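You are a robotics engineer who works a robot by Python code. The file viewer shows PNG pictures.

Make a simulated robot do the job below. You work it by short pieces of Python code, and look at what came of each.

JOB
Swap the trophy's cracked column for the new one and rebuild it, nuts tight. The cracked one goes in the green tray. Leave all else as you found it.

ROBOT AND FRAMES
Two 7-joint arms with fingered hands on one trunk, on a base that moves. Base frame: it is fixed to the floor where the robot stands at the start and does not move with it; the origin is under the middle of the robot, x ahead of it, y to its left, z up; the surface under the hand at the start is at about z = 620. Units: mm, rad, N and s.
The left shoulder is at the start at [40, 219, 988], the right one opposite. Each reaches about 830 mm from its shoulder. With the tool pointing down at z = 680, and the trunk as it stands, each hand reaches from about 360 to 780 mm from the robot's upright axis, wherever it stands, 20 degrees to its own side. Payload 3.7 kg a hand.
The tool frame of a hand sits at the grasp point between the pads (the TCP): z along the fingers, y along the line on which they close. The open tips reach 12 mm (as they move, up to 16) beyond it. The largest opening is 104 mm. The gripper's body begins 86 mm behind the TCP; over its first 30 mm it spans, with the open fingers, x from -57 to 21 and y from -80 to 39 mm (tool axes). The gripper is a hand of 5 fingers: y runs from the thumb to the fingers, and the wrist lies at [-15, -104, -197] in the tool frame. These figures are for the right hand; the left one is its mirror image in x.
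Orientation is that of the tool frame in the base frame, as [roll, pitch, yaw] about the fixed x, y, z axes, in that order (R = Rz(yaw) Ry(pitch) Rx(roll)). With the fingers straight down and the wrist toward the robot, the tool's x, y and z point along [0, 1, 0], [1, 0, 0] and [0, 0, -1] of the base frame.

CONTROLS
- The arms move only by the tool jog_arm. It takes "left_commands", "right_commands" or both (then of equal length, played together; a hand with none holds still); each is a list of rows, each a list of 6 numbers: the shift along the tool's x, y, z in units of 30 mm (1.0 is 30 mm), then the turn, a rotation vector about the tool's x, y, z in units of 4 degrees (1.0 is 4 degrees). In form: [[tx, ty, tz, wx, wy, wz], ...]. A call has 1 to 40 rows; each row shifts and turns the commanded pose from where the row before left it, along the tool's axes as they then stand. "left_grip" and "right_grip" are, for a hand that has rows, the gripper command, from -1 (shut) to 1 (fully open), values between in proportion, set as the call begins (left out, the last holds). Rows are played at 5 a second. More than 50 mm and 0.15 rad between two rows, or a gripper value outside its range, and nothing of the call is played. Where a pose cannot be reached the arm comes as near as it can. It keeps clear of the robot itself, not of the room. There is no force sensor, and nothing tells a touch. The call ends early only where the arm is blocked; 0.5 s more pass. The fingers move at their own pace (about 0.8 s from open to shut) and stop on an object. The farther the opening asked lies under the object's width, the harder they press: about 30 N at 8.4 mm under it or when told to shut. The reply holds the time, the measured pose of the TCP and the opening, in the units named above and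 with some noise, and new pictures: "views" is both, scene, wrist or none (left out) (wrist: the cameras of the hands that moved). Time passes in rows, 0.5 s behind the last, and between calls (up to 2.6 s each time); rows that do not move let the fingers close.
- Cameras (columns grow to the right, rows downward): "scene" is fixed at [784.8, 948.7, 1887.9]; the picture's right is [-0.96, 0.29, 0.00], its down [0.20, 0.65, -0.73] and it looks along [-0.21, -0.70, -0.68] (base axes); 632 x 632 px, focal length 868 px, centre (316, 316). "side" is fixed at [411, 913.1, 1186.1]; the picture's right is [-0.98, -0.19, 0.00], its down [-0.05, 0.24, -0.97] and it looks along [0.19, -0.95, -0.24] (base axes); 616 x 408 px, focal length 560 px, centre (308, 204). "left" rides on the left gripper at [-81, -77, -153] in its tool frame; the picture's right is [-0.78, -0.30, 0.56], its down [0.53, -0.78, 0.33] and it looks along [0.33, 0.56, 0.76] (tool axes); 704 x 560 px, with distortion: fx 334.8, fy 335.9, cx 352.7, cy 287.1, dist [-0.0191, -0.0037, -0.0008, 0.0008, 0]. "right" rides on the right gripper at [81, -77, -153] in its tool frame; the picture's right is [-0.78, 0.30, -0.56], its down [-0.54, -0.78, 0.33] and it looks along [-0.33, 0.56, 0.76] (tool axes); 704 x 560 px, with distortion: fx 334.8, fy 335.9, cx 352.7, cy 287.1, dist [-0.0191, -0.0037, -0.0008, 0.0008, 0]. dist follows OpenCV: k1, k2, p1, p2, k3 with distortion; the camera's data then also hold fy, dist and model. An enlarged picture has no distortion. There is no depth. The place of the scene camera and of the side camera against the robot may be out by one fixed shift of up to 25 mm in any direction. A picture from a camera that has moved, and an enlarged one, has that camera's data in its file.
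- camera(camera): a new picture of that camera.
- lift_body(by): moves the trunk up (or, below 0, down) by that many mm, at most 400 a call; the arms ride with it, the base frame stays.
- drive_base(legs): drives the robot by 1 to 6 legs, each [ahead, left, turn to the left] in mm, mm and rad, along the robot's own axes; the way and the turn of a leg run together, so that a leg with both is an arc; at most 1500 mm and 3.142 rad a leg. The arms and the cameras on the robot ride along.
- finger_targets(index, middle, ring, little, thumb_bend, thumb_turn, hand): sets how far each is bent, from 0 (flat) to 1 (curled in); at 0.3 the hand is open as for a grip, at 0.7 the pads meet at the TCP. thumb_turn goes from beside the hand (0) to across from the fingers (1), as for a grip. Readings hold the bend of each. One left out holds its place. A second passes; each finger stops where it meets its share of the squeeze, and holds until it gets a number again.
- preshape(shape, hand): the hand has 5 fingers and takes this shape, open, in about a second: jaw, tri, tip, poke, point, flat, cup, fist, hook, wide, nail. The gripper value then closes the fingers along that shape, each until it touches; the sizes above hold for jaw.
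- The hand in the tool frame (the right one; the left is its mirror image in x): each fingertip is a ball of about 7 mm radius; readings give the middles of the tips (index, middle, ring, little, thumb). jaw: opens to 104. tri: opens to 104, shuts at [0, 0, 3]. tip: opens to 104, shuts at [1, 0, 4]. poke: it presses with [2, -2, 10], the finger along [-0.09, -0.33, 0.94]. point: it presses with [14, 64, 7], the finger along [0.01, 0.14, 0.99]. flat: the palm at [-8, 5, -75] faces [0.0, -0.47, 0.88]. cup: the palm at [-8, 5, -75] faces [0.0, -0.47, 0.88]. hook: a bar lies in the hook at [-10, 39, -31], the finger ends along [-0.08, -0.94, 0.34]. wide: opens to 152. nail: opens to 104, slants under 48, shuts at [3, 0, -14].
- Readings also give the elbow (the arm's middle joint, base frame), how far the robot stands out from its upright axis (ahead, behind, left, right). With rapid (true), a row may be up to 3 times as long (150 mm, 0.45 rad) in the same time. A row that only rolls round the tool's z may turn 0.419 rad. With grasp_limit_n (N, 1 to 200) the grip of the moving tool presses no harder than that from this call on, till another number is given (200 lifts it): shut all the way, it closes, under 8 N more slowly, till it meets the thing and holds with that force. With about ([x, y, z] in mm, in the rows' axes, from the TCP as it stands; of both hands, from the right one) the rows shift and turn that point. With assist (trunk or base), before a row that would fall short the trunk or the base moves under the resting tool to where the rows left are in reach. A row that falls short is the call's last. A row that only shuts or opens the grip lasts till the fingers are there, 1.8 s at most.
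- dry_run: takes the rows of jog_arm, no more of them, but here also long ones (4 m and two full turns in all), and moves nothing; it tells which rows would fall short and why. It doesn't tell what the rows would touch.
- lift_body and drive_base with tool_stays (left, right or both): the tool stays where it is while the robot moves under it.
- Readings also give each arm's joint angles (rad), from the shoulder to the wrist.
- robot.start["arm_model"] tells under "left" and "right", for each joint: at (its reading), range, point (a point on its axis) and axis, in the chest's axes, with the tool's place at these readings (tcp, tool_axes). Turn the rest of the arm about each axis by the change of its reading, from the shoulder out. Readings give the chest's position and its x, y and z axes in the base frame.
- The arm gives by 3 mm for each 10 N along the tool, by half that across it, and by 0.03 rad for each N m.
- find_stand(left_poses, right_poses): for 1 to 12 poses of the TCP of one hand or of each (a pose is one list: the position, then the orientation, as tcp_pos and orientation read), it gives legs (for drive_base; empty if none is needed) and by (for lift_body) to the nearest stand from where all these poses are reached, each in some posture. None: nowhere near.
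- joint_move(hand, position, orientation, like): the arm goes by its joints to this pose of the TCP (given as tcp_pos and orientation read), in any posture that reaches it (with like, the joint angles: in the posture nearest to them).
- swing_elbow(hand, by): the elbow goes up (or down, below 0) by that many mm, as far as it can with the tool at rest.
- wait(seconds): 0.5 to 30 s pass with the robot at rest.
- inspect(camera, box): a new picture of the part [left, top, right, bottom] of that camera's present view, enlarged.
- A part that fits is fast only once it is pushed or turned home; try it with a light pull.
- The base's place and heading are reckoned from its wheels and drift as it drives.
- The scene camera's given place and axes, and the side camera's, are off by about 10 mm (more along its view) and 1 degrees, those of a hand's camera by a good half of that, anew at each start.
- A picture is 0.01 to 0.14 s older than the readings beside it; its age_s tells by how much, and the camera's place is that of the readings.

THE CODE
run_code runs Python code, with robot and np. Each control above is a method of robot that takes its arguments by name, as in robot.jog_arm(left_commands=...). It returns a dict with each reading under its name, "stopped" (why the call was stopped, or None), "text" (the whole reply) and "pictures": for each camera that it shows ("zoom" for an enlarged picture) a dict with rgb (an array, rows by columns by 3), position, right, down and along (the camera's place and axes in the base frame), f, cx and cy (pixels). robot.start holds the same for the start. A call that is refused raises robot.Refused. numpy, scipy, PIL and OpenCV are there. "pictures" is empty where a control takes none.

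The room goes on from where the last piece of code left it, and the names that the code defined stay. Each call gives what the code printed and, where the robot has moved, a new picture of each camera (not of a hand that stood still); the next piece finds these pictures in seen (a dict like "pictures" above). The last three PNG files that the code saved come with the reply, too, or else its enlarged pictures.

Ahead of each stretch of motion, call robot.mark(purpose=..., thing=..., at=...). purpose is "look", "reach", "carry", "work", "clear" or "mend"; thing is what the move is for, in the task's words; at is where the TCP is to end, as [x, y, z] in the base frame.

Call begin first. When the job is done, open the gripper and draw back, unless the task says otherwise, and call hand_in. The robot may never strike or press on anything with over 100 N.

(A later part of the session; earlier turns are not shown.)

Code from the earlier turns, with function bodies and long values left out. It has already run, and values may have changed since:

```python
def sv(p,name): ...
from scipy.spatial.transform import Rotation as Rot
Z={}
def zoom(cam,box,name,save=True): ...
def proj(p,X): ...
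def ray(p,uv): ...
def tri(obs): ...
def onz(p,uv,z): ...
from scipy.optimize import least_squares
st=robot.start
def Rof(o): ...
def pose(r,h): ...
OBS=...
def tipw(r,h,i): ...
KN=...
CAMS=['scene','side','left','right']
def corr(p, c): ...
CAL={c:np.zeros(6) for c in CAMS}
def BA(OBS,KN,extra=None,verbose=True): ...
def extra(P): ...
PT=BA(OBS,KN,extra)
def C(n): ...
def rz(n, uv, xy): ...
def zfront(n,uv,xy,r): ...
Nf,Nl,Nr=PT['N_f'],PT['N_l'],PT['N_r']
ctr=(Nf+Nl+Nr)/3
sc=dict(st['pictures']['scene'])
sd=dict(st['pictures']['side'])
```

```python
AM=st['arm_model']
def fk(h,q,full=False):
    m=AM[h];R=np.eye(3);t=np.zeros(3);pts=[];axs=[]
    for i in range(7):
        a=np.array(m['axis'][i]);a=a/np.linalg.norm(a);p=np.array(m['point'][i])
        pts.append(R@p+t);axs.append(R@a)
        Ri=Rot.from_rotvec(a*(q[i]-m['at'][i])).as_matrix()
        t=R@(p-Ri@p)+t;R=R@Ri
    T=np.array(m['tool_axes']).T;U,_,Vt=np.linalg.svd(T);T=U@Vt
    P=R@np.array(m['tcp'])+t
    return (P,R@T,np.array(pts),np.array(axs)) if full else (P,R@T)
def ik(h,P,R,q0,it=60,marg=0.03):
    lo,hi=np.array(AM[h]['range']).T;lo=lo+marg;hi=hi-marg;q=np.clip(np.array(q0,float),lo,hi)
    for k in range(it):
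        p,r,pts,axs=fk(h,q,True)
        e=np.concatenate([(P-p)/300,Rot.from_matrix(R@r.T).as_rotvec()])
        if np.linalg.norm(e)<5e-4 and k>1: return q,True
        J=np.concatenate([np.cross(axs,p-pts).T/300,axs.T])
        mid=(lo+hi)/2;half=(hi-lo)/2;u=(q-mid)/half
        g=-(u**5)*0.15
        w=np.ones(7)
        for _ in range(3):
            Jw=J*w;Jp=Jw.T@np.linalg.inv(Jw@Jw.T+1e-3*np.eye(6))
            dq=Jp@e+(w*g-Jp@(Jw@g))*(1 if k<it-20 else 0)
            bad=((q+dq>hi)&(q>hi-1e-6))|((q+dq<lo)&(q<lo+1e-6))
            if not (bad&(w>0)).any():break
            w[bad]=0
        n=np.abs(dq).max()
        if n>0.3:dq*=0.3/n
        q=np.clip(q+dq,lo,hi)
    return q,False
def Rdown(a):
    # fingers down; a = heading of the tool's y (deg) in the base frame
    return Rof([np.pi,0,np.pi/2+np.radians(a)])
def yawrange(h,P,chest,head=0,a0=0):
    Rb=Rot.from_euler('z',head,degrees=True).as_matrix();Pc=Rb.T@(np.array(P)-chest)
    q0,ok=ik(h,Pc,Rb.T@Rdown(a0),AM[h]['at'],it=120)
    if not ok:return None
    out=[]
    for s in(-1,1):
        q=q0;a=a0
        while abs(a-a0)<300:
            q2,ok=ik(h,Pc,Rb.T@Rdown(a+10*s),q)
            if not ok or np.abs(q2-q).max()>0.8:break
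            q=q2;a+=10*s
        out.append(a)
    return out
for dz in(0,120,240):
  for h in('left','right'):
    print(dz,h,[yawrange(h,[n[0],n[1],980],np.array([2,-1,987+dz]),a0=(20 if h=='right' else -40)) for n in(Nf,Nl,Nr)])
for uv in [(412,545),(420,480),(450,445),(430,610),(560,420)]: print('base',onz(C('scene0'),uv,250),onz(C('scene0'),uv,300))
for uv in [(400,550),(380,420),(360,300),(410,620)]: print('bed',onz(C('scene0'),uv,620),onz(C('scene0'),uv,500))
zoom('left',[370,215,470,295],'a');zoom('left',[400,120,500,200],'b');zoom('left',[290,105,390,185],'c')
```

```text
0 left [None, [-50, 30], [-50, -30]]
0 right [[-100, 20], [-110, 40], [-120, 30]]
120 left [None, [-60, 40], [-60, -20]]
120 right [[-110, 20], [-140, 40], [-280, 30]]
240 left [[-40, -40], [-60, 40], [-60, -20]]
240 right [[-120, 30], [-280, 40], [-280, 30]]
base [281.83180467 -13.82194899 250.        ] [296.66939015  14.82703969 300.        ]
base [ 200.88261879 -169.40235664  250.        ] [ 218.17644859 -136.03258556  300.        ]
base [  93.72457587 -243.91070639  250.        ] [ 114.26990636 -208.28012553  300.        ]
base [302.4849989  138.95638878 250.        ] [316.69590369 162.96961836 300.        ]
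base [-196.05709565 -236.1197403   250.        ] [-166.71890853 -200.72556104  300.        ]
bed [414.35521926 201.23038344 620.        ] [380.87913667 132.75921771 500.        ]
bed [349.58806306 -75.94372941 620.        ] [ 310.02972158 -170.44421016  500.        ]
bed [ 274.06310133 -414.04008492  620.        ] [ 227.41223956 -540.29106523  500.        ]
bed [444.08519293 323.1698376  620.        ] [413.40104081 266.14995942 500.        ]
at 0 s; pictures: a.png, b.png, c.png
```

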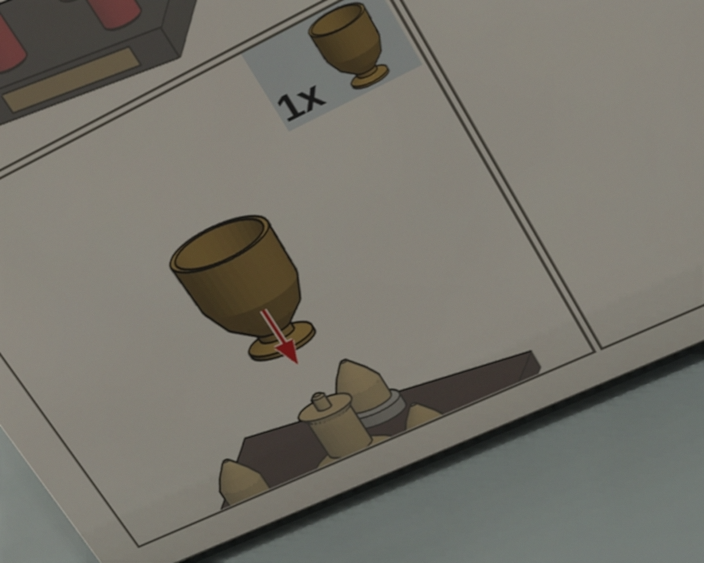

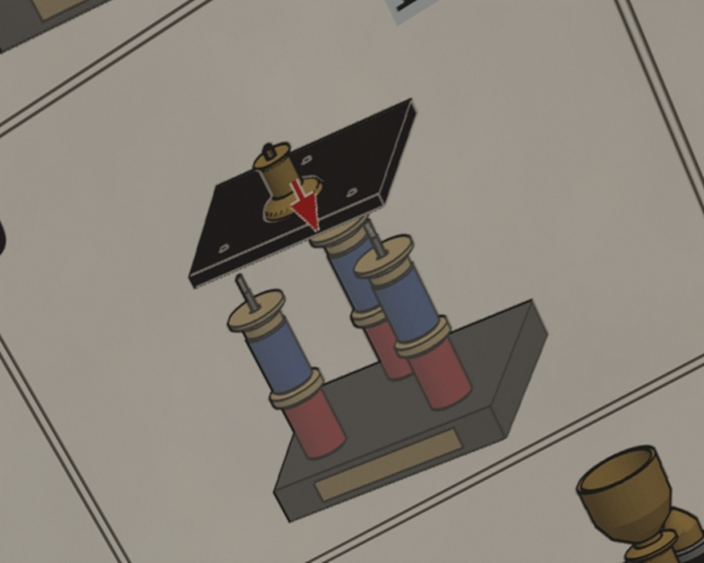

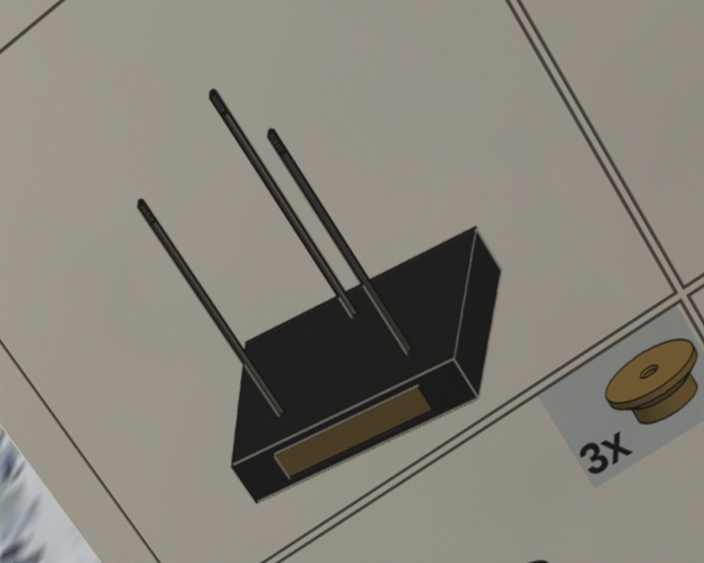

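```python
zoom('scene',[332,332,632,632],'a')
def Rtilt(h,psi,th):
    # tool z tilted th deg from straight down toward heading psi; closing line level; index side up
    ps,t=np.radians([psi,th]);f=np.array([np.cos(ps),np.sin(ps),0]);z=f*np.sin(t)+np.array([0,0,-np.cos(t)])
    up=f*np.cos(t)+np.array([0,0,np.sin(t)]);x=up if h=='right' else -up
    return np.stack([x,np.cross(z,x),z],1)
def eul(R): return list(Rot.from_matrix(R).as_euler('xyz'))
NEW=PT['new']
for psi in(-20,-40,-60):
  for th in(45,60):
    print(psi,th,robot.find_stand(left_poses=[[NEW[0],NEW[1],810]+eul(Rtilt('left',psi,th))])['text'].replace('\n',' | '))
print(onz(C('l_all'),(640,522),200),onz(C('l_all'),(580,560),200),onz(C('l_all'),(640,518),400),onz(C('l_all'),(400,530),400),onz(C('l_all'),(640,518),600))
```

```text
-20 45 legs: [[75.0, 0.0, 0.0], [0.0, 0.0, -0.524]] | by: 0.0
-20 60 legs: [[75.0, 0.0, 0.0], [0.0, 0.0, -0.524]] | by: 0.0
-40 45 legs: [[75.0, 0.0, 0.0], [0.0, 0.0, -0.524]] | by: 0.0
-40 60 legs: [[75.0, 0.0, 0.0], [0.0, 0.0, -0.524]] | by: 0.0
-60 45 legs: [[75.0, 75.0, 0.0], [0.0, 0.0, -0.524]] | by: 0.0
-60 60 legs: [[75.0, 75.0, 0.0], [0.0, 0.0, -0.524]] | by: 0.0
[277.05367727 -30.70067653 200.        ] [242.30756573 113.02872776 200.        ] [320.38148731 -38.99448503 400.        ] [401.57998685 398.70354794 400.        ] [357.82955135 -43.00002175 600.        ]
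at 0 s; pictures: scene, side, a.png
```

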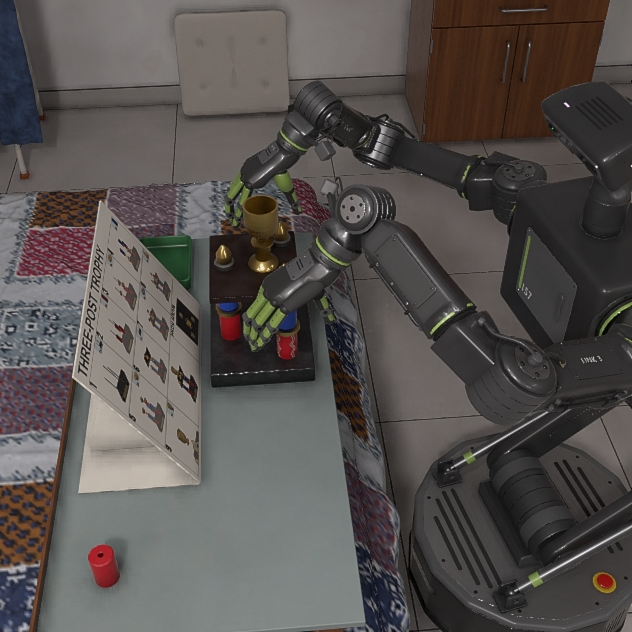

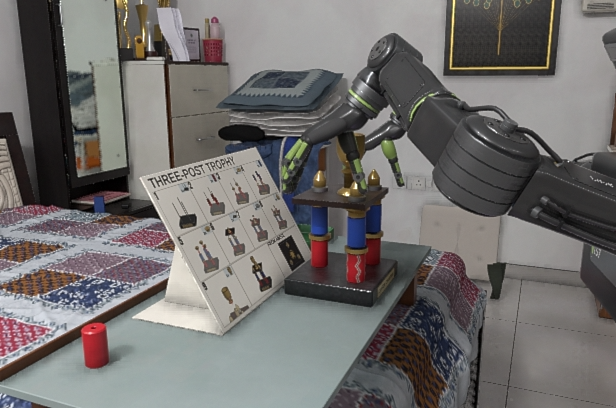

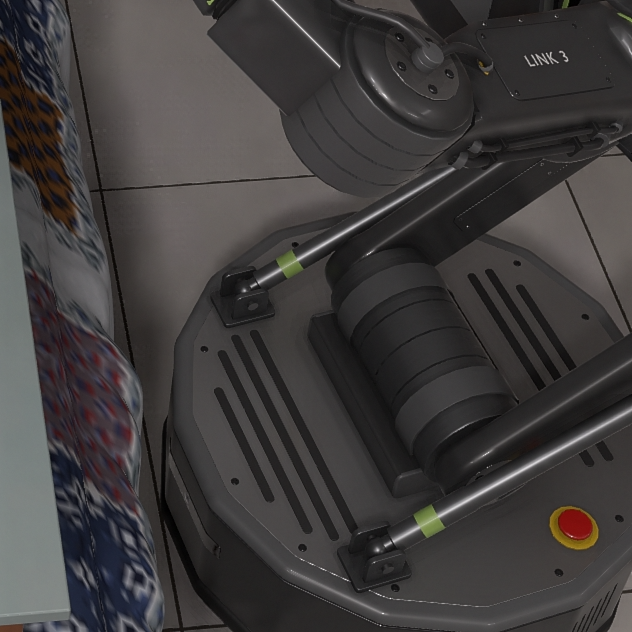

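```python
un=np.array([np.cos(np.radians(-10.6)),np.sin(np.radians(-10.6)),0]);vn=np.array([-un[1],un[0],0])
rng=np.random.default_rng(0)
def reach(h,P,R,chest,head,tries=3):
    Rb=Rot.from_euler('z',head,degrees=True).as_matrix();Pc=Rb.T@(np.array(P)-chest)
    for k in range(tries):
        q0=np.array(AM[h]['at'])+(rng.normal(size=7)*0.7 if k else 0)
        q,ok=ik(h,Pc,Rb.T@R,q0,it=80)
        if ok:return q
    return None
for h in('left','right'):
    p,r,pts,axs=fk(h,AM[h]['at'],True);print(np.linalg.norm(pts[3]-pts[1]),np.linalg.norm(pts[5]-pts[3]),np.linalg.norm(pts[5]-pts[1]),r.T@(pts[5]-p))
def wristdist(h,P,R,chest,head):
    Rb=Rot.from_euler('z',head,degrees=True).as_matrix()
    sh=chest+Rb@np.array([38,220 if h=='left' else -218,0]);w=np.array(P)+R@np.array([15 if h=='left' else -15,-104,-197])
    return np.linalg.norm(w-sh)
for head in(-10,-20,-30):
  for lat in(0,60):
    for dz in(0,):
        ch=un*20+vn*lat+[0,0,987+dz]
        print(head,lat,dz,[(psi,th,int(wristdist('left',[NEW[0],NEW[1],810],Rtilt('left',psi,th),ch,head))) for psi,th in[(-20,60),(-30,60),(-40,60),(-30,70),(-30,45)]],
          [yawrange('right',[n[0],n[1],980],ch+[0,0,150],head,a0=-20) for n in(Nf,Nl,Nr)])
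```

```text
317.80888911419703 293.51352609377307 489.7030324594692 [  15.04515007 -104.42686675 -197.27859225]
317.8487218788208 293.46628426447904 404.657521862624 [ -15.04067982 -104.41762256 -197.23041867]
-10 0 0 [(-20, 60, 586), (-30, 60, 581), (-40, 60, 585), (-30, 70, 577), (-30, 45, 601)] [[-100, 20], [-140, 40], [-320, 30]]
-10 60 0 [(-20, 60, 583), (-30, 60, 574), (-40, 60, 574), (-30, 70, 569), (-30, 45, 595)] [[-120, 20], [-320, 30], [-320, 20]]
-20 0 0 [(-20, 60, 550), (-30, 60, 547), (-40, 60, 551), (-30, 70, 543), (-30, 45, 565)] [[-80, 20], [-100, 40], [-150, 30]]
-20 60 0 [(-20, 60, 546), (-30, 60, 538), (-40, 60, 539), (-30, 70, 534), (-30, 45, 558)] [[-90, 10], [-130, 30], [-160, 20]]
-30 0 0 [(-20, 60, 518), (-30, 60, 516), (-40, 60, 522), (-30, 70, 513), (-30, 45, 534)] [[-50, 10], [-70, 30], [-120, 20]]
-30 60 0 [(-20, 60, 511), (-30, 60, 505), (-40, 60, 507), (-30, 70, 501), (-30, 45, 524)] [[-70, 10], [-100, 30], [-130, 20]]
at 0 s; pictures: none, as the robot has not moved
```

```python
from scipy.spatial.transform import Slerp
def rows_from(P0,R0,poses):
    rows=[];P,R=np.array(P0,float),R0
    for P1,R1 in poses:
        t=R.T@(np.array(P1)-P);w=Rot.from_matrix(R.T@R1).as_rotvec()
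        rows.append([float(x) for x in np.concatenate([t/30,np.degrees(w)/4])]);P,R=np.array(P1,float),R1
    return rows
def uv(u,v,z): return un*u+vn*v+np.array([0,0,z])
def touv(P): return np.round([P@un,P@vn,P[2]],1)
for k in PT: print(k,touv(PT[k]))
def asif(P,R,base,head,dz):
    Rb=Rot.from_euler('z',head,degrees=True).as_matrix()
    return Rb.T@(np.array(P)-base)-[0,0,dz],Rb.T@R
def dry(h,poses,start=None):
    P0,R0=start if start else pose(st,h)
    r=robot.dry_run(**{h+'_commands':rows_from(P0,R0,poses)});return r['text']
for head in(-12,-16):
  b=uv(15,60,0)
  print(head,dry('left',[asif(uv(560,200,950),Rtilt('left',-30,60),b,head,0),asif([NEW[0]-80,NEW[1]+40,850],Rtilt('left',-30,60),b,head,0),asif([NEW[0],NEW[1],810],Rtilt('left',-30,60),b,head,0)]))
  print(head,dry('right',[asif([Nf[0],Nf[1],980],Rdown(a),b,head,200) for a in range(0,41,10)]))
  print(head,dry('right',[asif([Nf[0],Nf[1],980],Rdown(a),b,head,200) for a in range(0,-200,-10)]))
  print(head,dry('right',[asif([Nl[0],Nl[1],980],Rdown(a),b,head,200) for a in range(0,-260,-10)]))
```

```text
P_fl [651.9  -8.8 962.6]
P_nl [503.   -6.2 962.6]
P_nr [ 499.4 -173.5  962.5]
P_fr [ 648.7 -177.4  962.5]
N_f [ 624.6  -92.4 1004.8]
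N_r [ 524.6 -146.3 1004.8]
N_l [ 527.8  -33.4 1004.8]
S_tl [ 834.2  209.2 1029. ]
S_tr [ 829.6 -212.2 1029.1]
S_bl [687.3 209.1 769. ]
S_br [ 680.6 -207.9  769.3]
foot [879.8 205.  766.2]
new [824.3 358.1 823. ]
-12 every row is in reach
left fingertips at the last pose, as now bent (base frame): [[825.0, 371.0, 814.0], [818.0, 375.0, 799.0], [807.0, 379.0, 786.0], [784.0, 384.0, 783.0], [785.0, 261.0, 810.0]]
-12 right hand would fall short: row 4, 5 (row 4: joint 7 at its end (1 is at the shoulder); short by 0.0 mm and 0.105 rad; another posture of the arm reaches the last pose; with assist the robot looks for a place from which the rows are in reach)
right fingertips at the last pose, as now bent (base frame): [[643.0, -87.0, 779.0], [657.0, -96.0, 778.0], [671.0, -107.0, 782.0], [681.0, -118.0, 801.0], [576.0, -183.0, 780.0]]
-12 right hand would fall short: row 14, 15, 16, 17, 18, 19, 20 (row 14: the arm is stretched; short by 3.0 mm and 0.209 rad; no clear posture reaches the last pose from here; it does with the base 200.0 mm ahead and 0.0 to the left; with assist the robot looks for a place from which the rows are in reach)
right fingertips at the last pose, as now bent (base frame): [[554.0, -144.0, 779.0], [553.0, -127.0, 778.0], [552.0, -110.0, 782.0], [554.0, -95.0, 801.0], [671.0, -134.0, 780.0]]
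-12 right hand would fall short: row 10, 11, 12, 13, 14, 15, 16, 17, 18, 19, 20, 21, 22, 23, 24, 25, 26 (row 10: the arm would meet the other arm; short by 0.0 mm and 0.209 rad; another posture of the arm reaches the last pose; with assist the robot looks for a place from which the rows are in reach)
right fingertips at the last pose, as now bent (base frame): [[478.0, -33.0, 779.0], [492.0, -24.0, 778.0], [506.0, -15.0, 782.0], [520.0, -8.0, 801.0], [545.0, -129.0, 780.0]]
-16 every row is in reach
left fingertips at the last pose, as now bent (base frame): [[797.0, 428.0, 814.0], [790.0, 431.0, 799.0], [779.0, 435.0, 786.0], [755.0, 437.0, 783.0], [765.0, 315.0, 810.0]]
-16 right hand would fall short: row 4, 5 (row 4: joint 7 at its end (1 is at the shoulder); short by 0.0 mm and 0.122 rad; another posture of the arm reaches the last pose; with assist the robot looks for a place from which the rows are in reach)
right fingertips at the last pose, as now bent (base frame): [[648.0, -41.0, 779.0], [662.0, -50.0, 778.0], [676.0, -60.0, 782.0], [688.0, -70.0, 801.0], [587.0, -142.0, 780.0]]
-16 right hand would fall short: row 11, 12, 13, 14, 15, 16, 17, 18, 19, 20 (row 11: the arm would meet the other arm; short by 0.0 mm and 0.157 rad; no clear posture reaches the last pose from here; it does with the base 200.0 mm ahead and 0.0 to the left; with assist the robot looks for a place from which the rows are in reach)
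right fingertips at the last pose, as now bent (base frame): [[563.0, -105.0, 779.0], [560.0, -88.0, 778.0], [559.0, -71.0, 782.0], [559.0, -56.0, 801.0], [679.0, -87.0, 780.0]]
-16 right hand would fall short: row 9, 10, 11, 12, 13, 14, 15, 16, 17, 18, 19, 20, 21, 22, 23, 24, 25, 26 (row 9: the arm would meet the other arm; short by 0.0 mm and 0.07 rad; another posture of the arm reaches the last pose; with assist the robot looks for a place from which the rows are in reach)
right fingertips at the last pose, as now bent (base frame): [[479.0, 0.0, 779.0], [493.0, 11.0, 778.0], [506.0, 21.0, 782.0], [520.0, 28.0, 801.0], [553.0, -91.0, 780.0]]
at 0 s; pictures: scene, side
```

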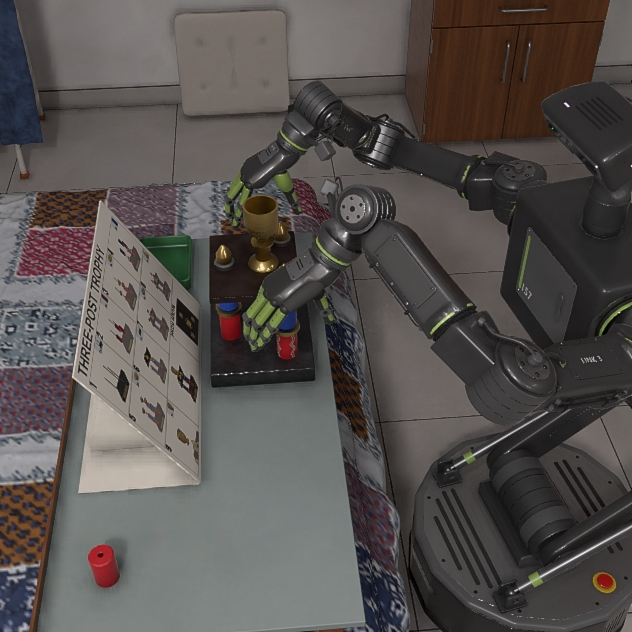

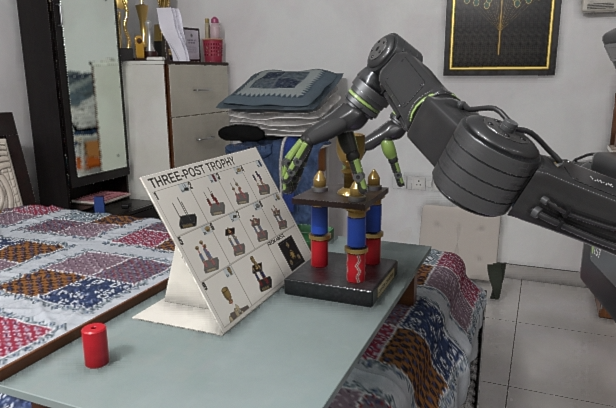

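```python
b=uv(15,60,0);head=-12
def short(t): return t.split('\n')[0]
for psi in(-20,-40,-60):
  for th in(45,60):
    for dz in(0,):
      R=Rtilt('left',psi,th)
      print('L',psi,th,dz,short(dry('left',[asif(uv(360,430,930),Rtilt('left',-25,60),b,head,dz),asif(uv(480,200,950),R,b,head,dz),asif(uv(480,200,780),R,b,head,dz),asif([Nl[0]+20,Nl[1]+130,1040],R,b,head,dz),asif([Nl[0],Nl[1],1040],R,b,head,dz),asif([Nl[0],Nl[1],940],R,b,head,dz),asif([Nl[0],Nl[1],840],R,b,head,dz)])))
for psi in(-20,0,20):
  for th in(45,60):
      R=Rtilt('right',psi,th);dz=0
      print('R',psi,th,dz,short(dry('right',[asif([400,-300,1000],R,b,head,dz),asif([Nl[0],Nl[1]-100,840],R,b,head,dz),asif([Nl[0],Nl[1]-100,1040],R,b,head,dz),asif(uv(640,-320,900),Rtilt('right',0,45),b,head,dz),asif(uv(745,-325,815),Rtilt('right',0,45),b,head,dz)])))
```

```text
L -20 45 0 left hand would fall short: row 1, 2 (row 1: joint 4 at its end (1 is at the shoulder); short by 171.0 mm and 0.698 rad; another posture of the arm reaches the last pose; with assist the robot looks for a place from which the rows are in reach)
L -20 60 0 left hand would fall short: row 1, 2 (row 1: joint 4 at its end (1 is at the shoulder); short by 171.0 mm and 0.698 rad; another posture of the arm reaches the last pose; with assist the robot looks for a place from which the rows are in reach)
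L -40 45 0 left hand would fall short: row 1, 2 (row 1: joint 4 at its end (1 is at the shoulder); short by 171.0 mm and 0.698 rad; another posture of the arm reaches the last pose; with assist the robot looks for a place from which the rows are in reach)
L -40 60 0 left hand would fall short: row 1, 2, 3, 4 (row 1: joint 4 at its end (1 is at the shoulder); short by 171.0 mm and 0.698 rad; another posture of the arm reaches the last pose; with assist the robot looks for a place from which the rows are in reach)
L -60 45 0 left hand would fall short: row 1, 2 (row 1: joint 4 at its end (1 is at the shoulder); short by 171.0 mm and 0.698 rad; another posture of the arm reaches the last pose; with assist the robot looks for a place from which the rows are in reach)
L -60 60 0 left hand would fall short: row 1, 2, 3, 4 (row 1: joint 4 at its end (1 is at the shoulder); short by 171.0 mm and 0.698 rad; another posture of the arm reaches the last pose; with assist the robot looks for a place from which the rows are in reach)
R -20 45 0 every row is in reach
R -20 60 0 every row is in reach
R 0 45 0 every row is in reach
R 0 60 0 every row is in reach
R 20 45 0 every row is in reach
R 20 60 0 right hand would fall short: row 2 (row 2: joint 4 at its end (1 is at the shoulder); short by 187.0 mm and 0.017 rad; another posture of the arm reaches the last pose; with assist the robot looks for a place from which the rows are in reach)
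at 0 s; pictures: scene, side
```

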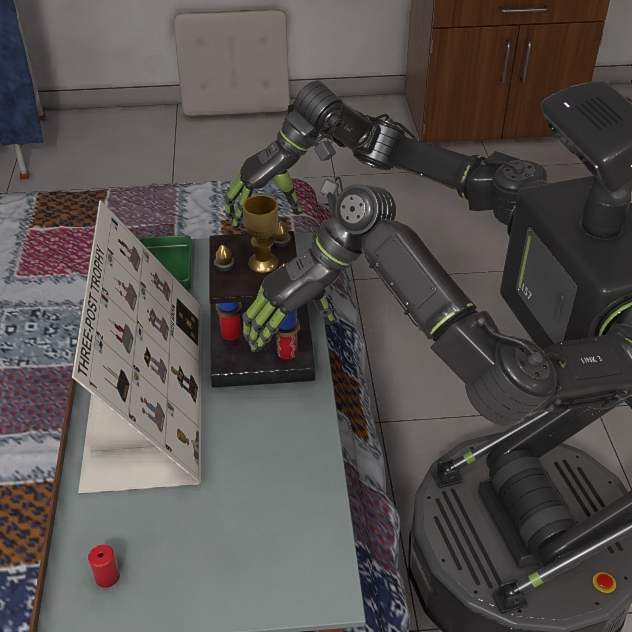

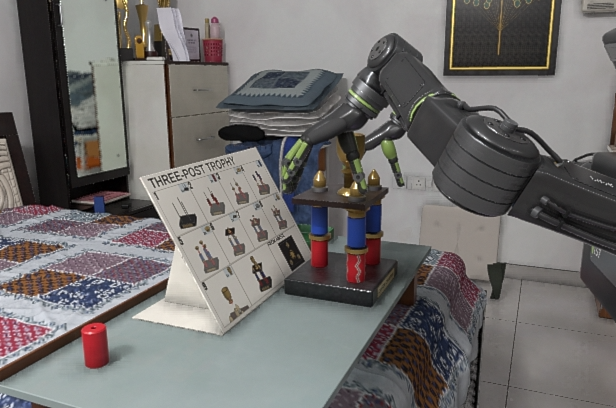

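```python
def show(r,hands=('left','right')):
    if r.get('stopped'): print('STOPPED',r['stopped'])
    print('t',r['t'])
    for h in hands:
        print(h,r[h+'_tcp_pos'],np.round(np.degrees(r[h+'_orientation']),1),'w',r[h+'_grip_width'],'bend',r[h+'_bend'],'q',r[h+'_joint angles'])
robot.mark(purpose='reach',thing='trophy cup',at=[533,-192,1062])
r=robot.lift_body(by=200);show(r);LAST=r
r=robot.drive_base(legs=[[20,59,float(np.radians(-12))]]);LAST=r;print(r['text'])
```

```text
t 3.0
left [544.5, 30.7, 1217.4] [-179.9   -0.2   90. ] w 103.6 bend [0.3, 0.3, 0.3, 0.3, 0.3, 0.97] q [1.932, 0.295, -1.323, 1.417, -1.866, 1.686, -2.072]
right [493.1, -324.8, 1161.7] [-1.8e+02 -1.0e-01  9.0e+01] w 103.9 bend [0.3, 0.3, 0.3, 0.3, 0.3, 0.97] q [1.388, 1.021, -0.703, 1.827, -1.932, 1.773, -2.553]
t: 4.7
left_tcp_pos: [563.9, -28.7, 1217.9]
left_orientation: [-3.137, 0.0, 1.355]
left_grip_width: 103.6
left_shape: jaw
left_bend: [0.3, 0.3, 0.3, 0.3, 0.3, 0.97]
left_fingertips: [[-6.2, 58.0, 2.3], [10.5, 58.3, 3.7], [28.6, 60.2, -0.3], [43.2, 57.1, -19.0], [0.3, -59.3, 1.9]]
left_joint angles: [1.934, 0.293, -1.321, 1.412, -1.866, 1.684, -2.073]
left_elbow: [409.4, 275.4, 1297.9]
right_tcp_pos: [438.9, -364.2, 1162.1]
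right_orientation: [-3.14, 0.0, 1.359]
right_grip_width: 103.9
right_shape: jaw
right_bend: [0.3, 0.3, 0.3, 0.3, 0.3, 0.97]
right_fingertips: [[5.4, 57.7, 3.5], [-10.6, 58.6, 4.8], [-28.3, 59.6, -0.5], [-43.9, 57.3, -19.3], [-0.4, -58.7, 2.1]]
right_joint angles: [1.389, 1.019, -0.705, 1.826, -1.932, 1.773, -2.553]
right_elbow: [135.7, -463.8, 1169.9]
trunk travel left (down, up): [-422.0, 49.0]
robot x, y, heading: [27.9, 57.5, -0.212]
stands out: [621.0, 327.0, 363.0, 561.0]
chest position: [30.6, 55.4, 1185.1]
chest axes: [[0.9771, -0.2129, -0.003], [0.2129, 0.9771, 0.0004], [0.0028, -0.0011, 1.0]]
at 5 s; pictures: scene, right, left, side
```

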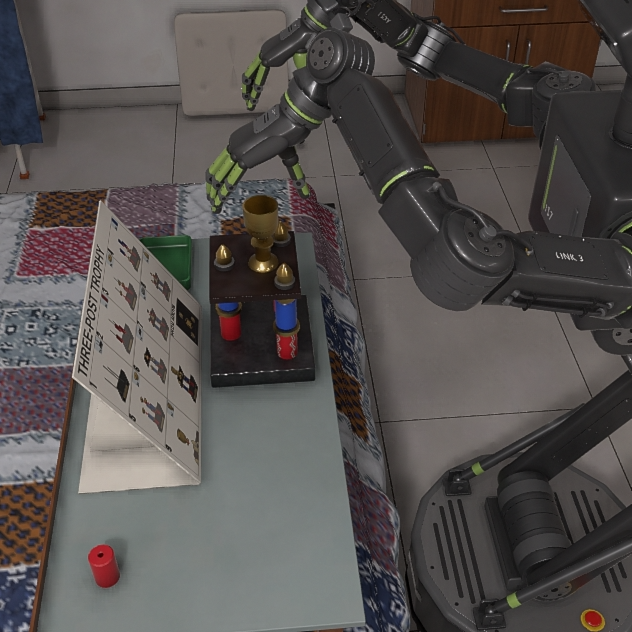

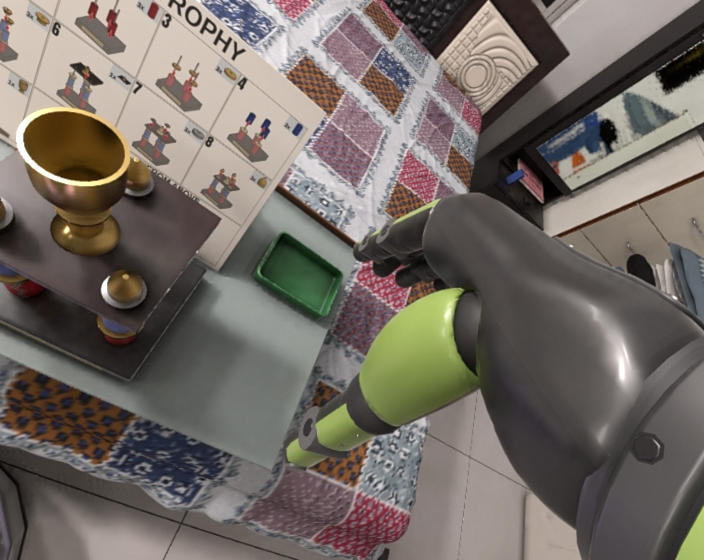

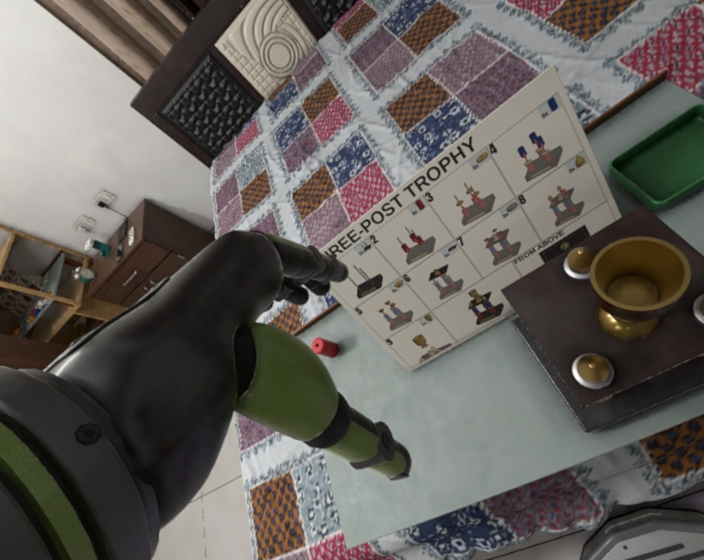

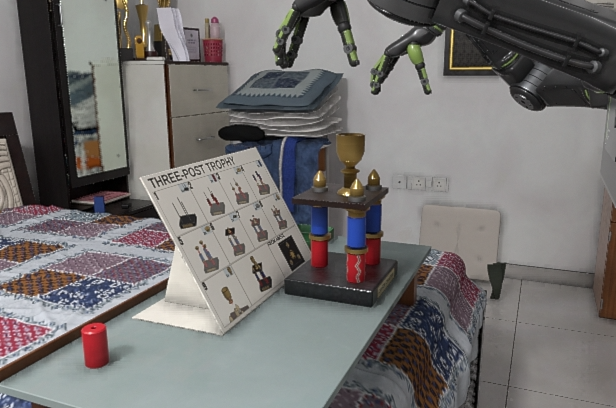

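```python
zoom('scene',[200,188,312,312],'c_ref');zoom('side',[285,125,400,215],'s_ref');zoom('side',[275,185,410,315],'s_ref2')
zoom('scene',[200,280,330,400],'c_ref2',save=False)
```

```text
at 5 s; pictures: c_ref.png, s_ref.png, s_ref2.png
```

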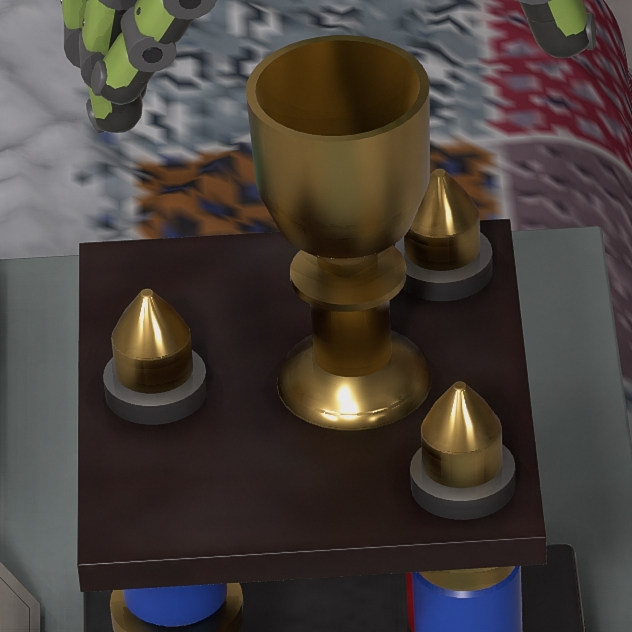

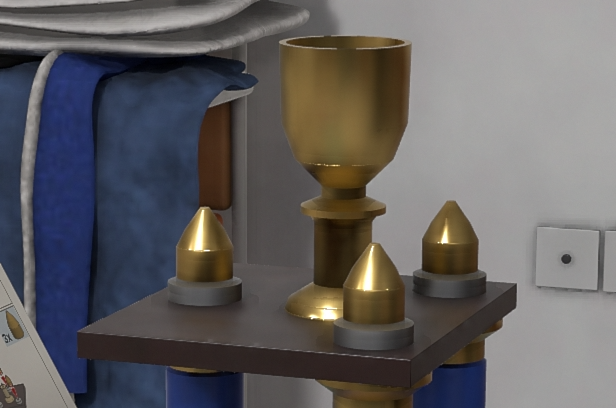

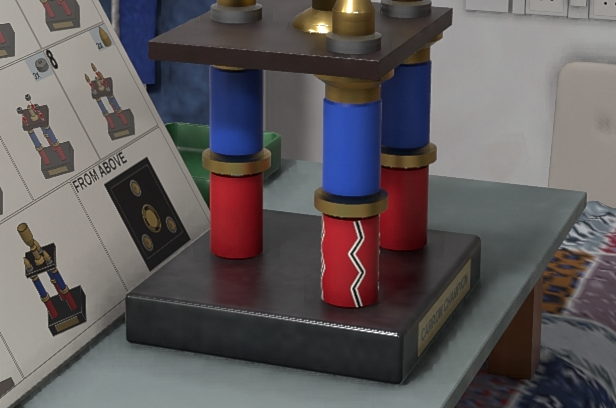

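```python
zoom('right',[0,100,250,390],'r3');zoom('left',[480,190,704,440],'l3');zoom('right',[190,100,400,480],'r4')
```

```text
at 5 s; pictures: r3.png, l3.png, r4.png
```

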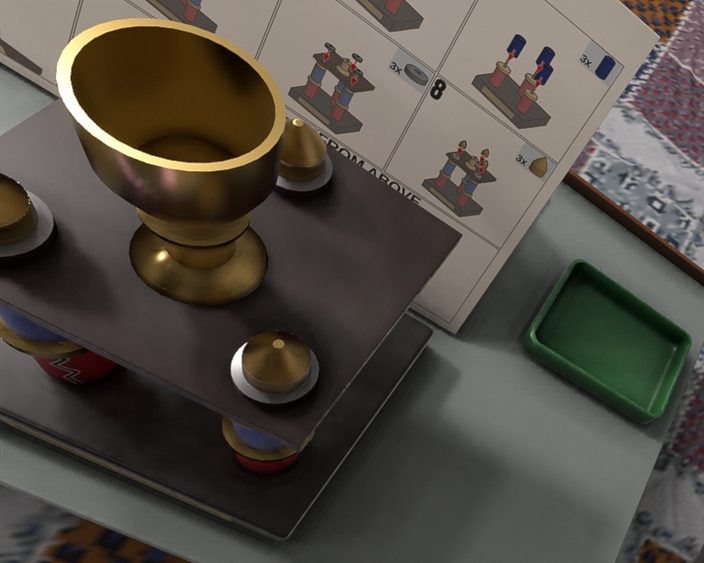

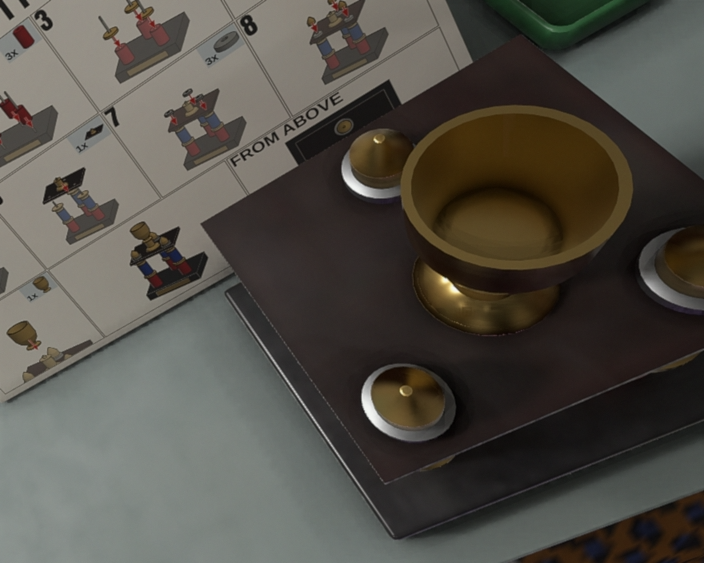

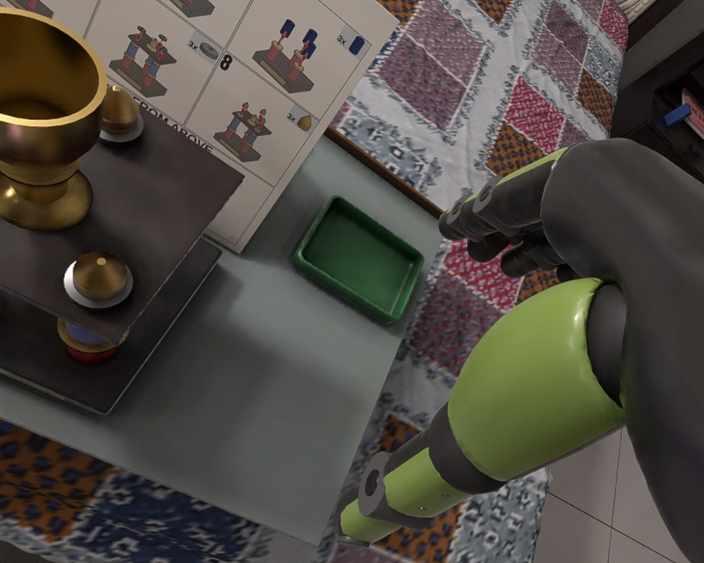

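```python
zoom('side',[265,5,445,105],'s_h');zoom('scene',[195,60,335,220],'c_h');zoom('left',[290,230,450,490],'l4')
```

```text
at 5 s; pictures: s_h.png, c_h.png, l4.png
```

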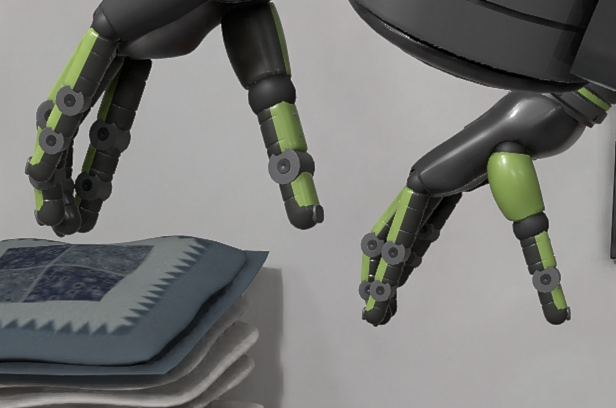

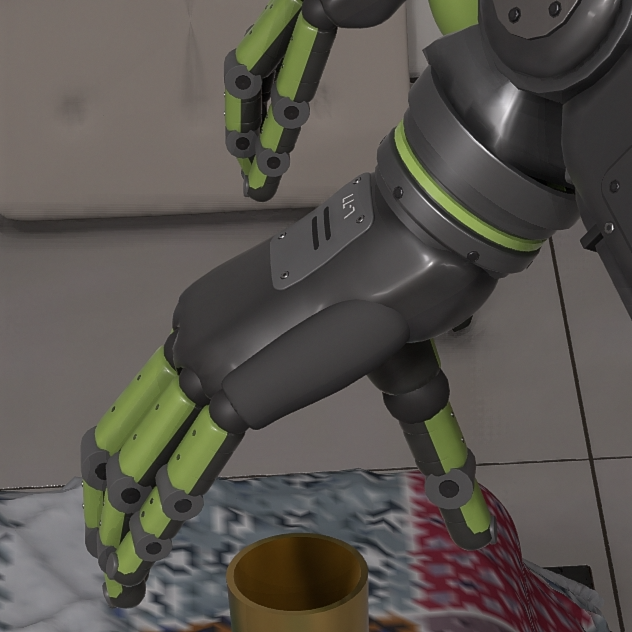

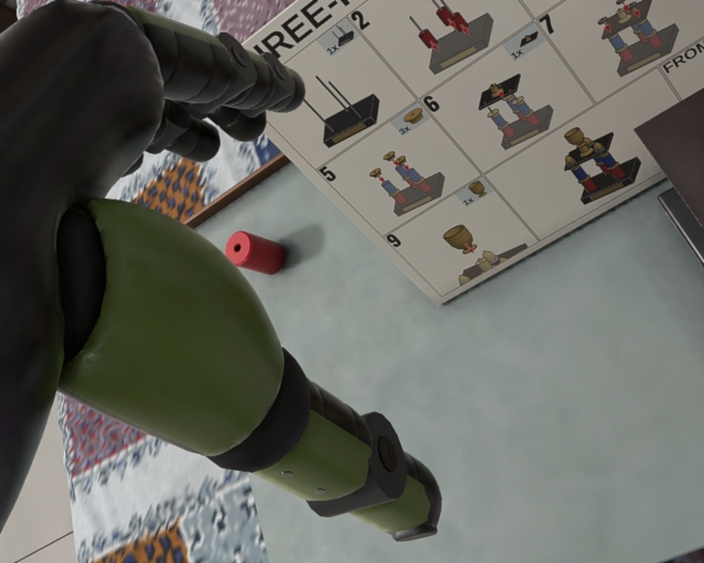

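```python
for k in Z:
    Z[k].setdefault('grp', ('old_'+Z[k]['cam']) if (Z[k]['cam'] in('left','right') and 'pose' in Z[k]) else None)
for k in('r3','r4'):Z[k]['grp']='r_1'
for k in('l3','l4'):Z[k]['grp']='l_1'
def add(k,*o): OBS.setdefault(k,[]).extend(o)
add('P_fl',('c_ref',78,565),('s_ref',77,333),('l3',201,225),('l4',634,130))
add('P_nl',('c_ref',545,537),('s_ref',411,361),('l3',385,483))
add('P_nr',('c_ref',510,219),('s_ref',517,284),('r3',303,443))
add('P_fr',('c_ref',79,243),('l3',520,37),('r3',461,235),('r4',243,178))
add('N_f',('c_ref',147,292),('s_ref',205,208),('l3',379,138),('r3',298,122),('r4',117,88))
add('N_r',('c_ref',440,172),('s_ref',450,202),('r3',278,344),('r4',102,261))
add('N_l',('c_ref',460,385),('s_ref',375,244),('l3',406,391))
add('S_tr',('r3',659,37),('r4',399,21));add('S_br',('r3',454,333),('r4',239,252));add('S_bl',('l4',443,302),('l3',6,401))
add('new',('l4',237,247))
OBS['S_bl']=[o for o in OBS['S_bl'] if o[0]!='l1']
add('T_nr',('r4',318,544),('s_ref2',587,192),('c_ref',600,227),('r_all',345,556))
OBS['T_nr']=OBS['T_nr'][:3]
KN0=[(tipw(st,'left',4),[('s_top',399,331),('c_low',588,238),('l_all',397,455)],1.5,True),
    (tipw(st,'right',4),[('s_top',592,300),('c_top',503,125),('r_all',299,447)],1.5,True),
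    (tipw(LAST,'left',4),[('s_h',301,215),('c_h',473,531),('l4',413,505)],1.5,False),
    (tipw(LAST,'right',4),[('s_h',555,313)],1.5,False),
    (tipw(LAST,'right',0),[('c_h',262,186)],1.5,False),
    (tipw(LAST,'left',0),[('l4',286,89),('s_h',84,219)],1.5,False),
    (tipw(LAST,'right',0),[('r4',455,224)],1.5,False)]
def xf(p,t,w,about):
    Rm=Rot.from_rotvec(w).as_matrix();q=dict(p);q['position']=about+Rm@(np.asarray(p['position'])-about)+t
    for k in('right','down','along'):q[k]=Rm@np.asarray(p[k])
    return q
def BA2(OBS,KN,extra=None,verbose=True,thr=0.8):
    names=list(OBS);grps=sorted({Z[o[0]]['grp'] for k in names for o in OBS[k] if Z[o[0]].get('grp')}|{Z[o[0]]['grp'] for kn in KN for o in kn[1] if Z[o[0]].get('grp')})
    X0=[tri([(C(n),(u,v)) for n,u,v in OBS[k]])[0] for k in names];ng=len(grps);o1=27+6*ng
    x0=np.concatenate([np.concatenate([CAL[c] for c in CAMS]),np.zeros(3+6*ng),np.ravel(X0)])
    def f(x,rep=False):
        cal={c:x[6*i:6*i+6] for i,c in enumerate(CAMS)};od=x[24:27];G=dict(zip(grps,x[27:o1].reshape(-1,6)));P=dict(zip(names,x[o1:].reshape(-1,3)));res=[];cache={}
        Ro=Rot.from_rotvec([0,0,od[2]]).as_matrix();to=np.array([od[0],od[1],0])
        def cam(n):
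            if n not in cache:
                p=corr(Z[n],cal[Z[n]['cam']]);g=Z[n].get('grp')
                if g:
                    p=xf(p,G[g][:3],G[g][3:],p['position'])
                    if g.startswith('old'):p=xf(p,to,[0,0,od[2]],np.zeros(3))
                cache[n]=p
            return cache[n]
        for k in names:
            for n,u,v in OBS[k]:
                p=cam(n);dist=(P[k]-p['position'])@p['along'];mm=dist/p['f']
                e=(proj(p,P[k])-[u,v])*mm;s=np.hypot(1.2*mm,0.1)*(3 if k[0] in 'ST' else 1)
                res+=list(e/s)
                if rep and np.linalg.norm(e)>thr: print(k,n,np.round(e,1))
        for X,ob,s,old in KN:
            if old:X=Ro@X+to
            for n,u,v in ob:
                p=cam(n);mm=(X-p['position'])@p['along']/p['f'];e=(proj(p,X)-[u,v])*mm;res+=list(e/s)
                if rep: print('kn',n,np.round(e,1))
        for c in CAMS:
            s=(18,0.017) if c in('scene','side') else (4,0.008)
            res+=list(cal[c][:3]/s[0])+list(cal[c][3:]/s[1])
        res+=list(od/[3,3,0.004])
        for g in grps:res+=list(G[g][:3]/0.6)+list(G[g][3:]/0.0015)
        if extra: res+=list(extra(P))
        return np.array(res)
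    sc=np.concatenate([np.tile([1,1,1,.002,.002,.002],4),[1,1,.002],np.tile([1,1,1,.002,.002,.002],ng),np.ones(len(x0)-o1)])
    s=least_squares(f,x0,loss='soft_l1',x_scale=sc,max_nfev=60)
    if verbose:f(s.x,True)
    for i,c in enumerate(CAMS): CAL[c]=s.x[6*i:6*i+6]; print(c,np.round(CAL[c][:3],1),np.round(np.degrees(CAL[c][3:]),2))
    print('odo',np.round(s.x[24:27],4))
    for g,v in zip(grps,s.x[27:o1].reshape(-1,6)):print(g,np.round(v[:3],1),np.round(v[3:]*1000,1))
    P=dict(zip(names,s.x[o1:].reshape(-1,3)))
    for k in P: print(k,np.round(P[k],1))
    return P
PT=BA2(OBS,KN0,extra)
```

```text
P_nr r3 [-1.   1.2]
P_fr r3 [ 0.5 -0.7]
P_fr r4 [ 1.2 -2.1]
S_tl s_sheet [1.  0.6]
S_tl c_sheet [-2.  -2.1]
S_tl l1 [-0.7  3.3]
S_tr s_sheet [-0.   1.8]
S_tr r_all [ 0.1 -1.1]
S_bl s_new [1.2 0.5]
S_bl c_new [-0.7 -1. ]
S_bl l4 [-3.   1.6]
S_bl l3 [-2.4  0.2]
S_br r3 [0.9 0.2]
S_br r4 [0.4 1.2]
T_nr r4 [ 0.4 -1.1]
kn s_top [1.6 0.6]
kn c_low [-0.  -0.6]
kn l_all [-1.1 -1.5]
kn s_top [0.1 1.1]
kn c_top [-1.7  0.5]
kn r_all [ 2.9 -3.5]
kn s_h [ 1.  -0.9]
kn c_h [ 0.  -0.2]
kn l4 [-1.1 -0.7]
kn s_h [ 1.3 -0.1]
kn c_h [ 1.1 -0.9]
kn l4 [0.3 1.2]
kn s_h [-0.3 -0.2]
kn r4 [-0.2  2.1]
scene [  5.5 -21.8   8.1] [ 0.19 -0.08  0.22]
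side [  8.3 -10.4  -5. ] [1.08 0.05 0.41]
left [-3.7 -3.7 -8.2] [-0.05 -0.04  0.21]
right [5.9 6.8 4. ] [-0.72 -0.19 -0.37]
odo [-0.993  -0.2443 -0.0015]
l_1 [-0.1  0.   0.2] [ 0.1 -0.2 -0.2]
old_left [ 0.1 -0.  -0.1] [-0.   0.2  0.1]
old_right [ 0.5 -0.1 -0. ] [ 0.1 -0.1  0. ]
r_1 [-0.5  0.  -0. ] [-0.1  0.5 -0. ]
P_fl [ 637.2 -130.9  962. ]
P_nl [ 491.  -100.3  962. ]
P_nr [ 456.3 -265.4  962.1]
P_fr [ 602.5 -296.1  961.9]
N_f [ 594.8 -208.1 1004.5]
N_r [ 486.2 -243.1 1004.4]
N_l [ 509.8 -131.9 1004.4]
S_tl [ 857.7   48.7 1028.5]
S_tr [ 774.6 -362.8 1028.5]
S_bl [711.6  77.  768.1]
S_br [ 627.9 -331.2  768.4]
foot [899.6  40.8 767.6]
new [873.5 201.1 824.2]
T_nr [ 354.3 -500.8  764.8]
at 5 s; pictures: none, as the robot has not moved
```

```python
def dense(start,wps,rad=30):
    # polyline of poses with rounded corners
    pts=[(np.array(start[0],float),start[1])]+[(np.array(p,float),R) for p,R in wps]
    def lerp(a,b,t): return (a[0]+(b[0]-a[0])*t, a[1]@Rot.from_rotvec(Rot.from_matrix(a[1].T@b[1]).as_rotvec()*t).as_matrix())
    out=[pts[0]];cur=pts[0]
    rads=rad if hasattr(rad,'__len__') else [rad]*len(pts)
    for i in range(1,len(pts)):
        if i<len(pts)-1:
            la=max(np.linalg.norm(pts[i][0]-pts[i-1][0]),1e-6);lb=max(np.linalg.norm(pts[i+1][0]-pts[i][0]),1e-6)
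            a=lerp(pts[i],pts[i-1],min(rads[i-1]/la,0.5));b=lerp(pts[i],pts[i+1],min(rads[i-1]/lb,0.5))
            out+=[lerp(cur,a,t) for t in np.linspace(0,1,30)[1:]]
            out+=[lerp(lerp(a,pts[i],t),lerp(pts[i],b,t),t) for t in np.linspace(0,1,20)[1:]];cur=b
        else: out+=[lerp(cur,pts[i],t) for t in np.linspace(0,1,30)[1:]]
    return out,lerp
def plan(start,wps,v=35,w=0.12,rad=30,n=None,v0=None,v1=None,acc=0.35):
    # v mm/row, w rad/row; v0, v1: speed (mm/row) at the start and the end
    D,lerp=dense(start,wps,rad)
    ds=np.array([max(np.linalg.norm(b[0]-a[0])/v,Rot.from_matrix(a[1].T@b[1]).magnitude()/w,1e-9) for a,b in zip(D,D[1:])])
    s=np.concatenate([[0],np.cumsum(ds)]);S=s[-1]
    u0=(v0/v if v0 else 0.3);u1=(v1/v if v1 else 0.25)
    g=np.linspace(0,S,400);sp=np.minimum(1,np.minimum(np.sqrt(u0**2+2*acc*g),np.sqrt(u1**2+2*acc*0.7*(S-g))))
    T=np.concatenate([[0],np.cumsum(np.diff(g)/((sp[1:]+sp[:-1])/2))])
    n=max(n or 1,int(np.ceil(T[-1])))
    out=[]
    for k in range(1,n+1):
        sk=np.interp(T[-1]*k/n,T,g);i=min(np.searchsorted(s,sk,side='right')-1,len(D)-2)
        out.append(lerp(D[i],D[i+1],min(1,(sk-s[i])/ds[i])))
    return out
CMD={h:pose(LAST,h) for h in('left','right')}
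LOG=[]
def err(r,h):
    P,R=pose(r,h);return np.round(P-CMD[h][0],1),np.round(np.degrees(Rot.from_matrix(R@CMD[h][1].T).as_rotvec()),2)
def play(L=None,R=None,lg=None,rg=None,test=False,quiet=False,**kw):
    global LAST
    a={}
    for h,ps,g in(('left',L,lg),('right',R,rg)):
        if ps is not None:
            a[h+'_commands']=rows_from(*CMD[h],ps)
            if g is not None and not test:a[h+'_grip']=float(g)
    if test:
        t=robot.dry_run(**a)['text'];print('dry',[len(v) for v in a.values()],t.split('\n')[0] if 'every row' in t else t);return 'every row' in t
    r=robot.jog_arm(**a,**kw);LAST=r
    for h,ps in(('left',L),('right',R)):
        if ps is not None:
            CMD[h]=ps[-1];LOG.append((h,CMD[h],r))
            if not quiet: print(h,'t',r['t'],'pos',r[h+'_tcp_pos'],'err',*err(r,h),'w',r[h+'_grip_width'],'bend',r[h+'_bend'])
    if r.get('stopped'):print('STOPPED',r['stopped'],r['text'][:600])
    return r
def both(wl,wr,kl={},kr={}):
    n=max(len(plan(CMD['left'],wl,**kl)),len(plan(CMD['right'],wr,**kr)))
    return plan(CMD['left'],wl,n=n,**kl),plan(CMD['right'],wr,n=n,**kr)
def tipsw(r,h):
    P,R=pose(r,h);return np.round(np.array(r[h+'_fingertips'])@R.T+P,1)
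def gv(w): return float(np.clip(w/52-1,-1,1))
Nf,Nl,Nr=PT['N_f'],PT['N_l'],PT['N_r'];ctr=(Nf+Nl+Nr)/3;print(ctr)
r=robot.preshape(shape='tri',hand='right');LAST=r;print(r['right_bend'],r['right_fingertips'],r['right_tcp_pos'],r['left_tcp_pos'])
def over(P,z,a,xoff=-2.0,yoff=0):
    R=Rdown(a);return (np.array([P[0],P[1],z])-R@np.array([xoff,yoff,0]),R)
Lp,Rp=both([(np.array([470,290,1200.]),Rdown(-20))],[over(ctr,1150,-90),over(ctr,1120,-100)],kr=dict(w=0.14))
play(Lp,Rp,test=True)
```

```text
[ 530.25917699 -194.36700702 1004.42959083]
[0.31, 0.3, 0.93, 0.92, 0.3, 0.97] [[7.3, 58.2, 2.8], [-8.3, 59.3, 4.4], [-25.4, -6.7, -52.3], [-37.5, -9.5, -55.7], [-0.4, -58.7, 2.1]] [438.2, -365.6, 1160.8] [565.4, -30.3, 1217.1]
dry [13, 13] every row is in reach
at 6 s; pictures: scene, side
```

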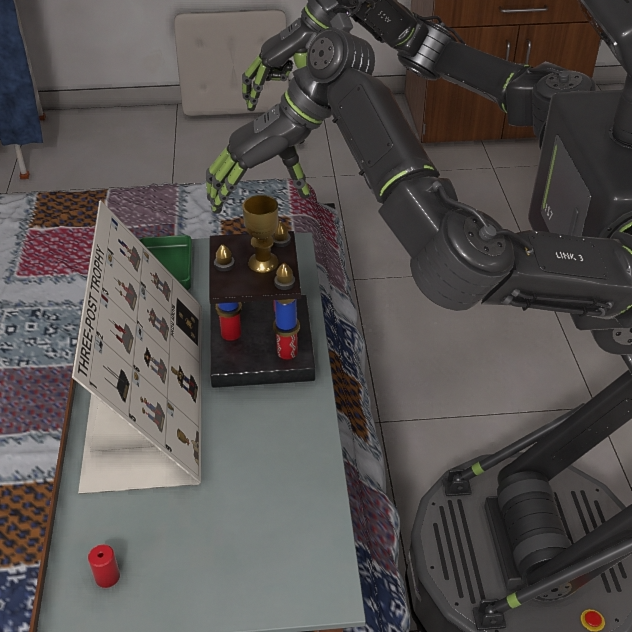

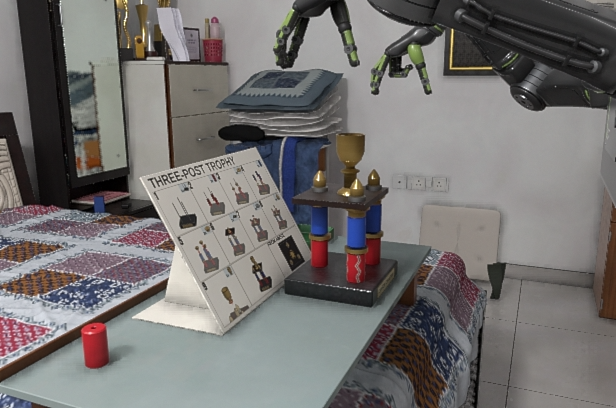

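```python
for i in range(6):
    r=robot.camera(camera='right');p=r['pictures']['right'];print(r.get('t'),p['position'],p['along'],r.get('right_tcp_pos'))
print(r.keys());print(r['text'])
zoom('side',[360,20,450,100],'a')
```

```text
None [ 381.7 -271.2 1313.1] [ 0.4722 -0.4425 -0.7624] None
None [ 381.7 -271.2 1313.1] [ 0.4722 -0.4425 -0.7624] None
None [ 381.7 -271.2 1313.1] [ 0.4722 -0.4425 -0.7624] None
None [ 381.7 -271.2 1313.1] [ 0.4722 -0.4425 -0.7624] None
None [ 381.7 -271.2 1313.1] [ 0.4722 -0.4425 -0.7624] None
None [ 381.7 -271.2 1313.1] [ 0.4722 -0.4425 -0.7624] None
dict_keys(['stopped', 'text', 'taken', 'pictures'])
taken
at 6 s; pictures: a.png
```

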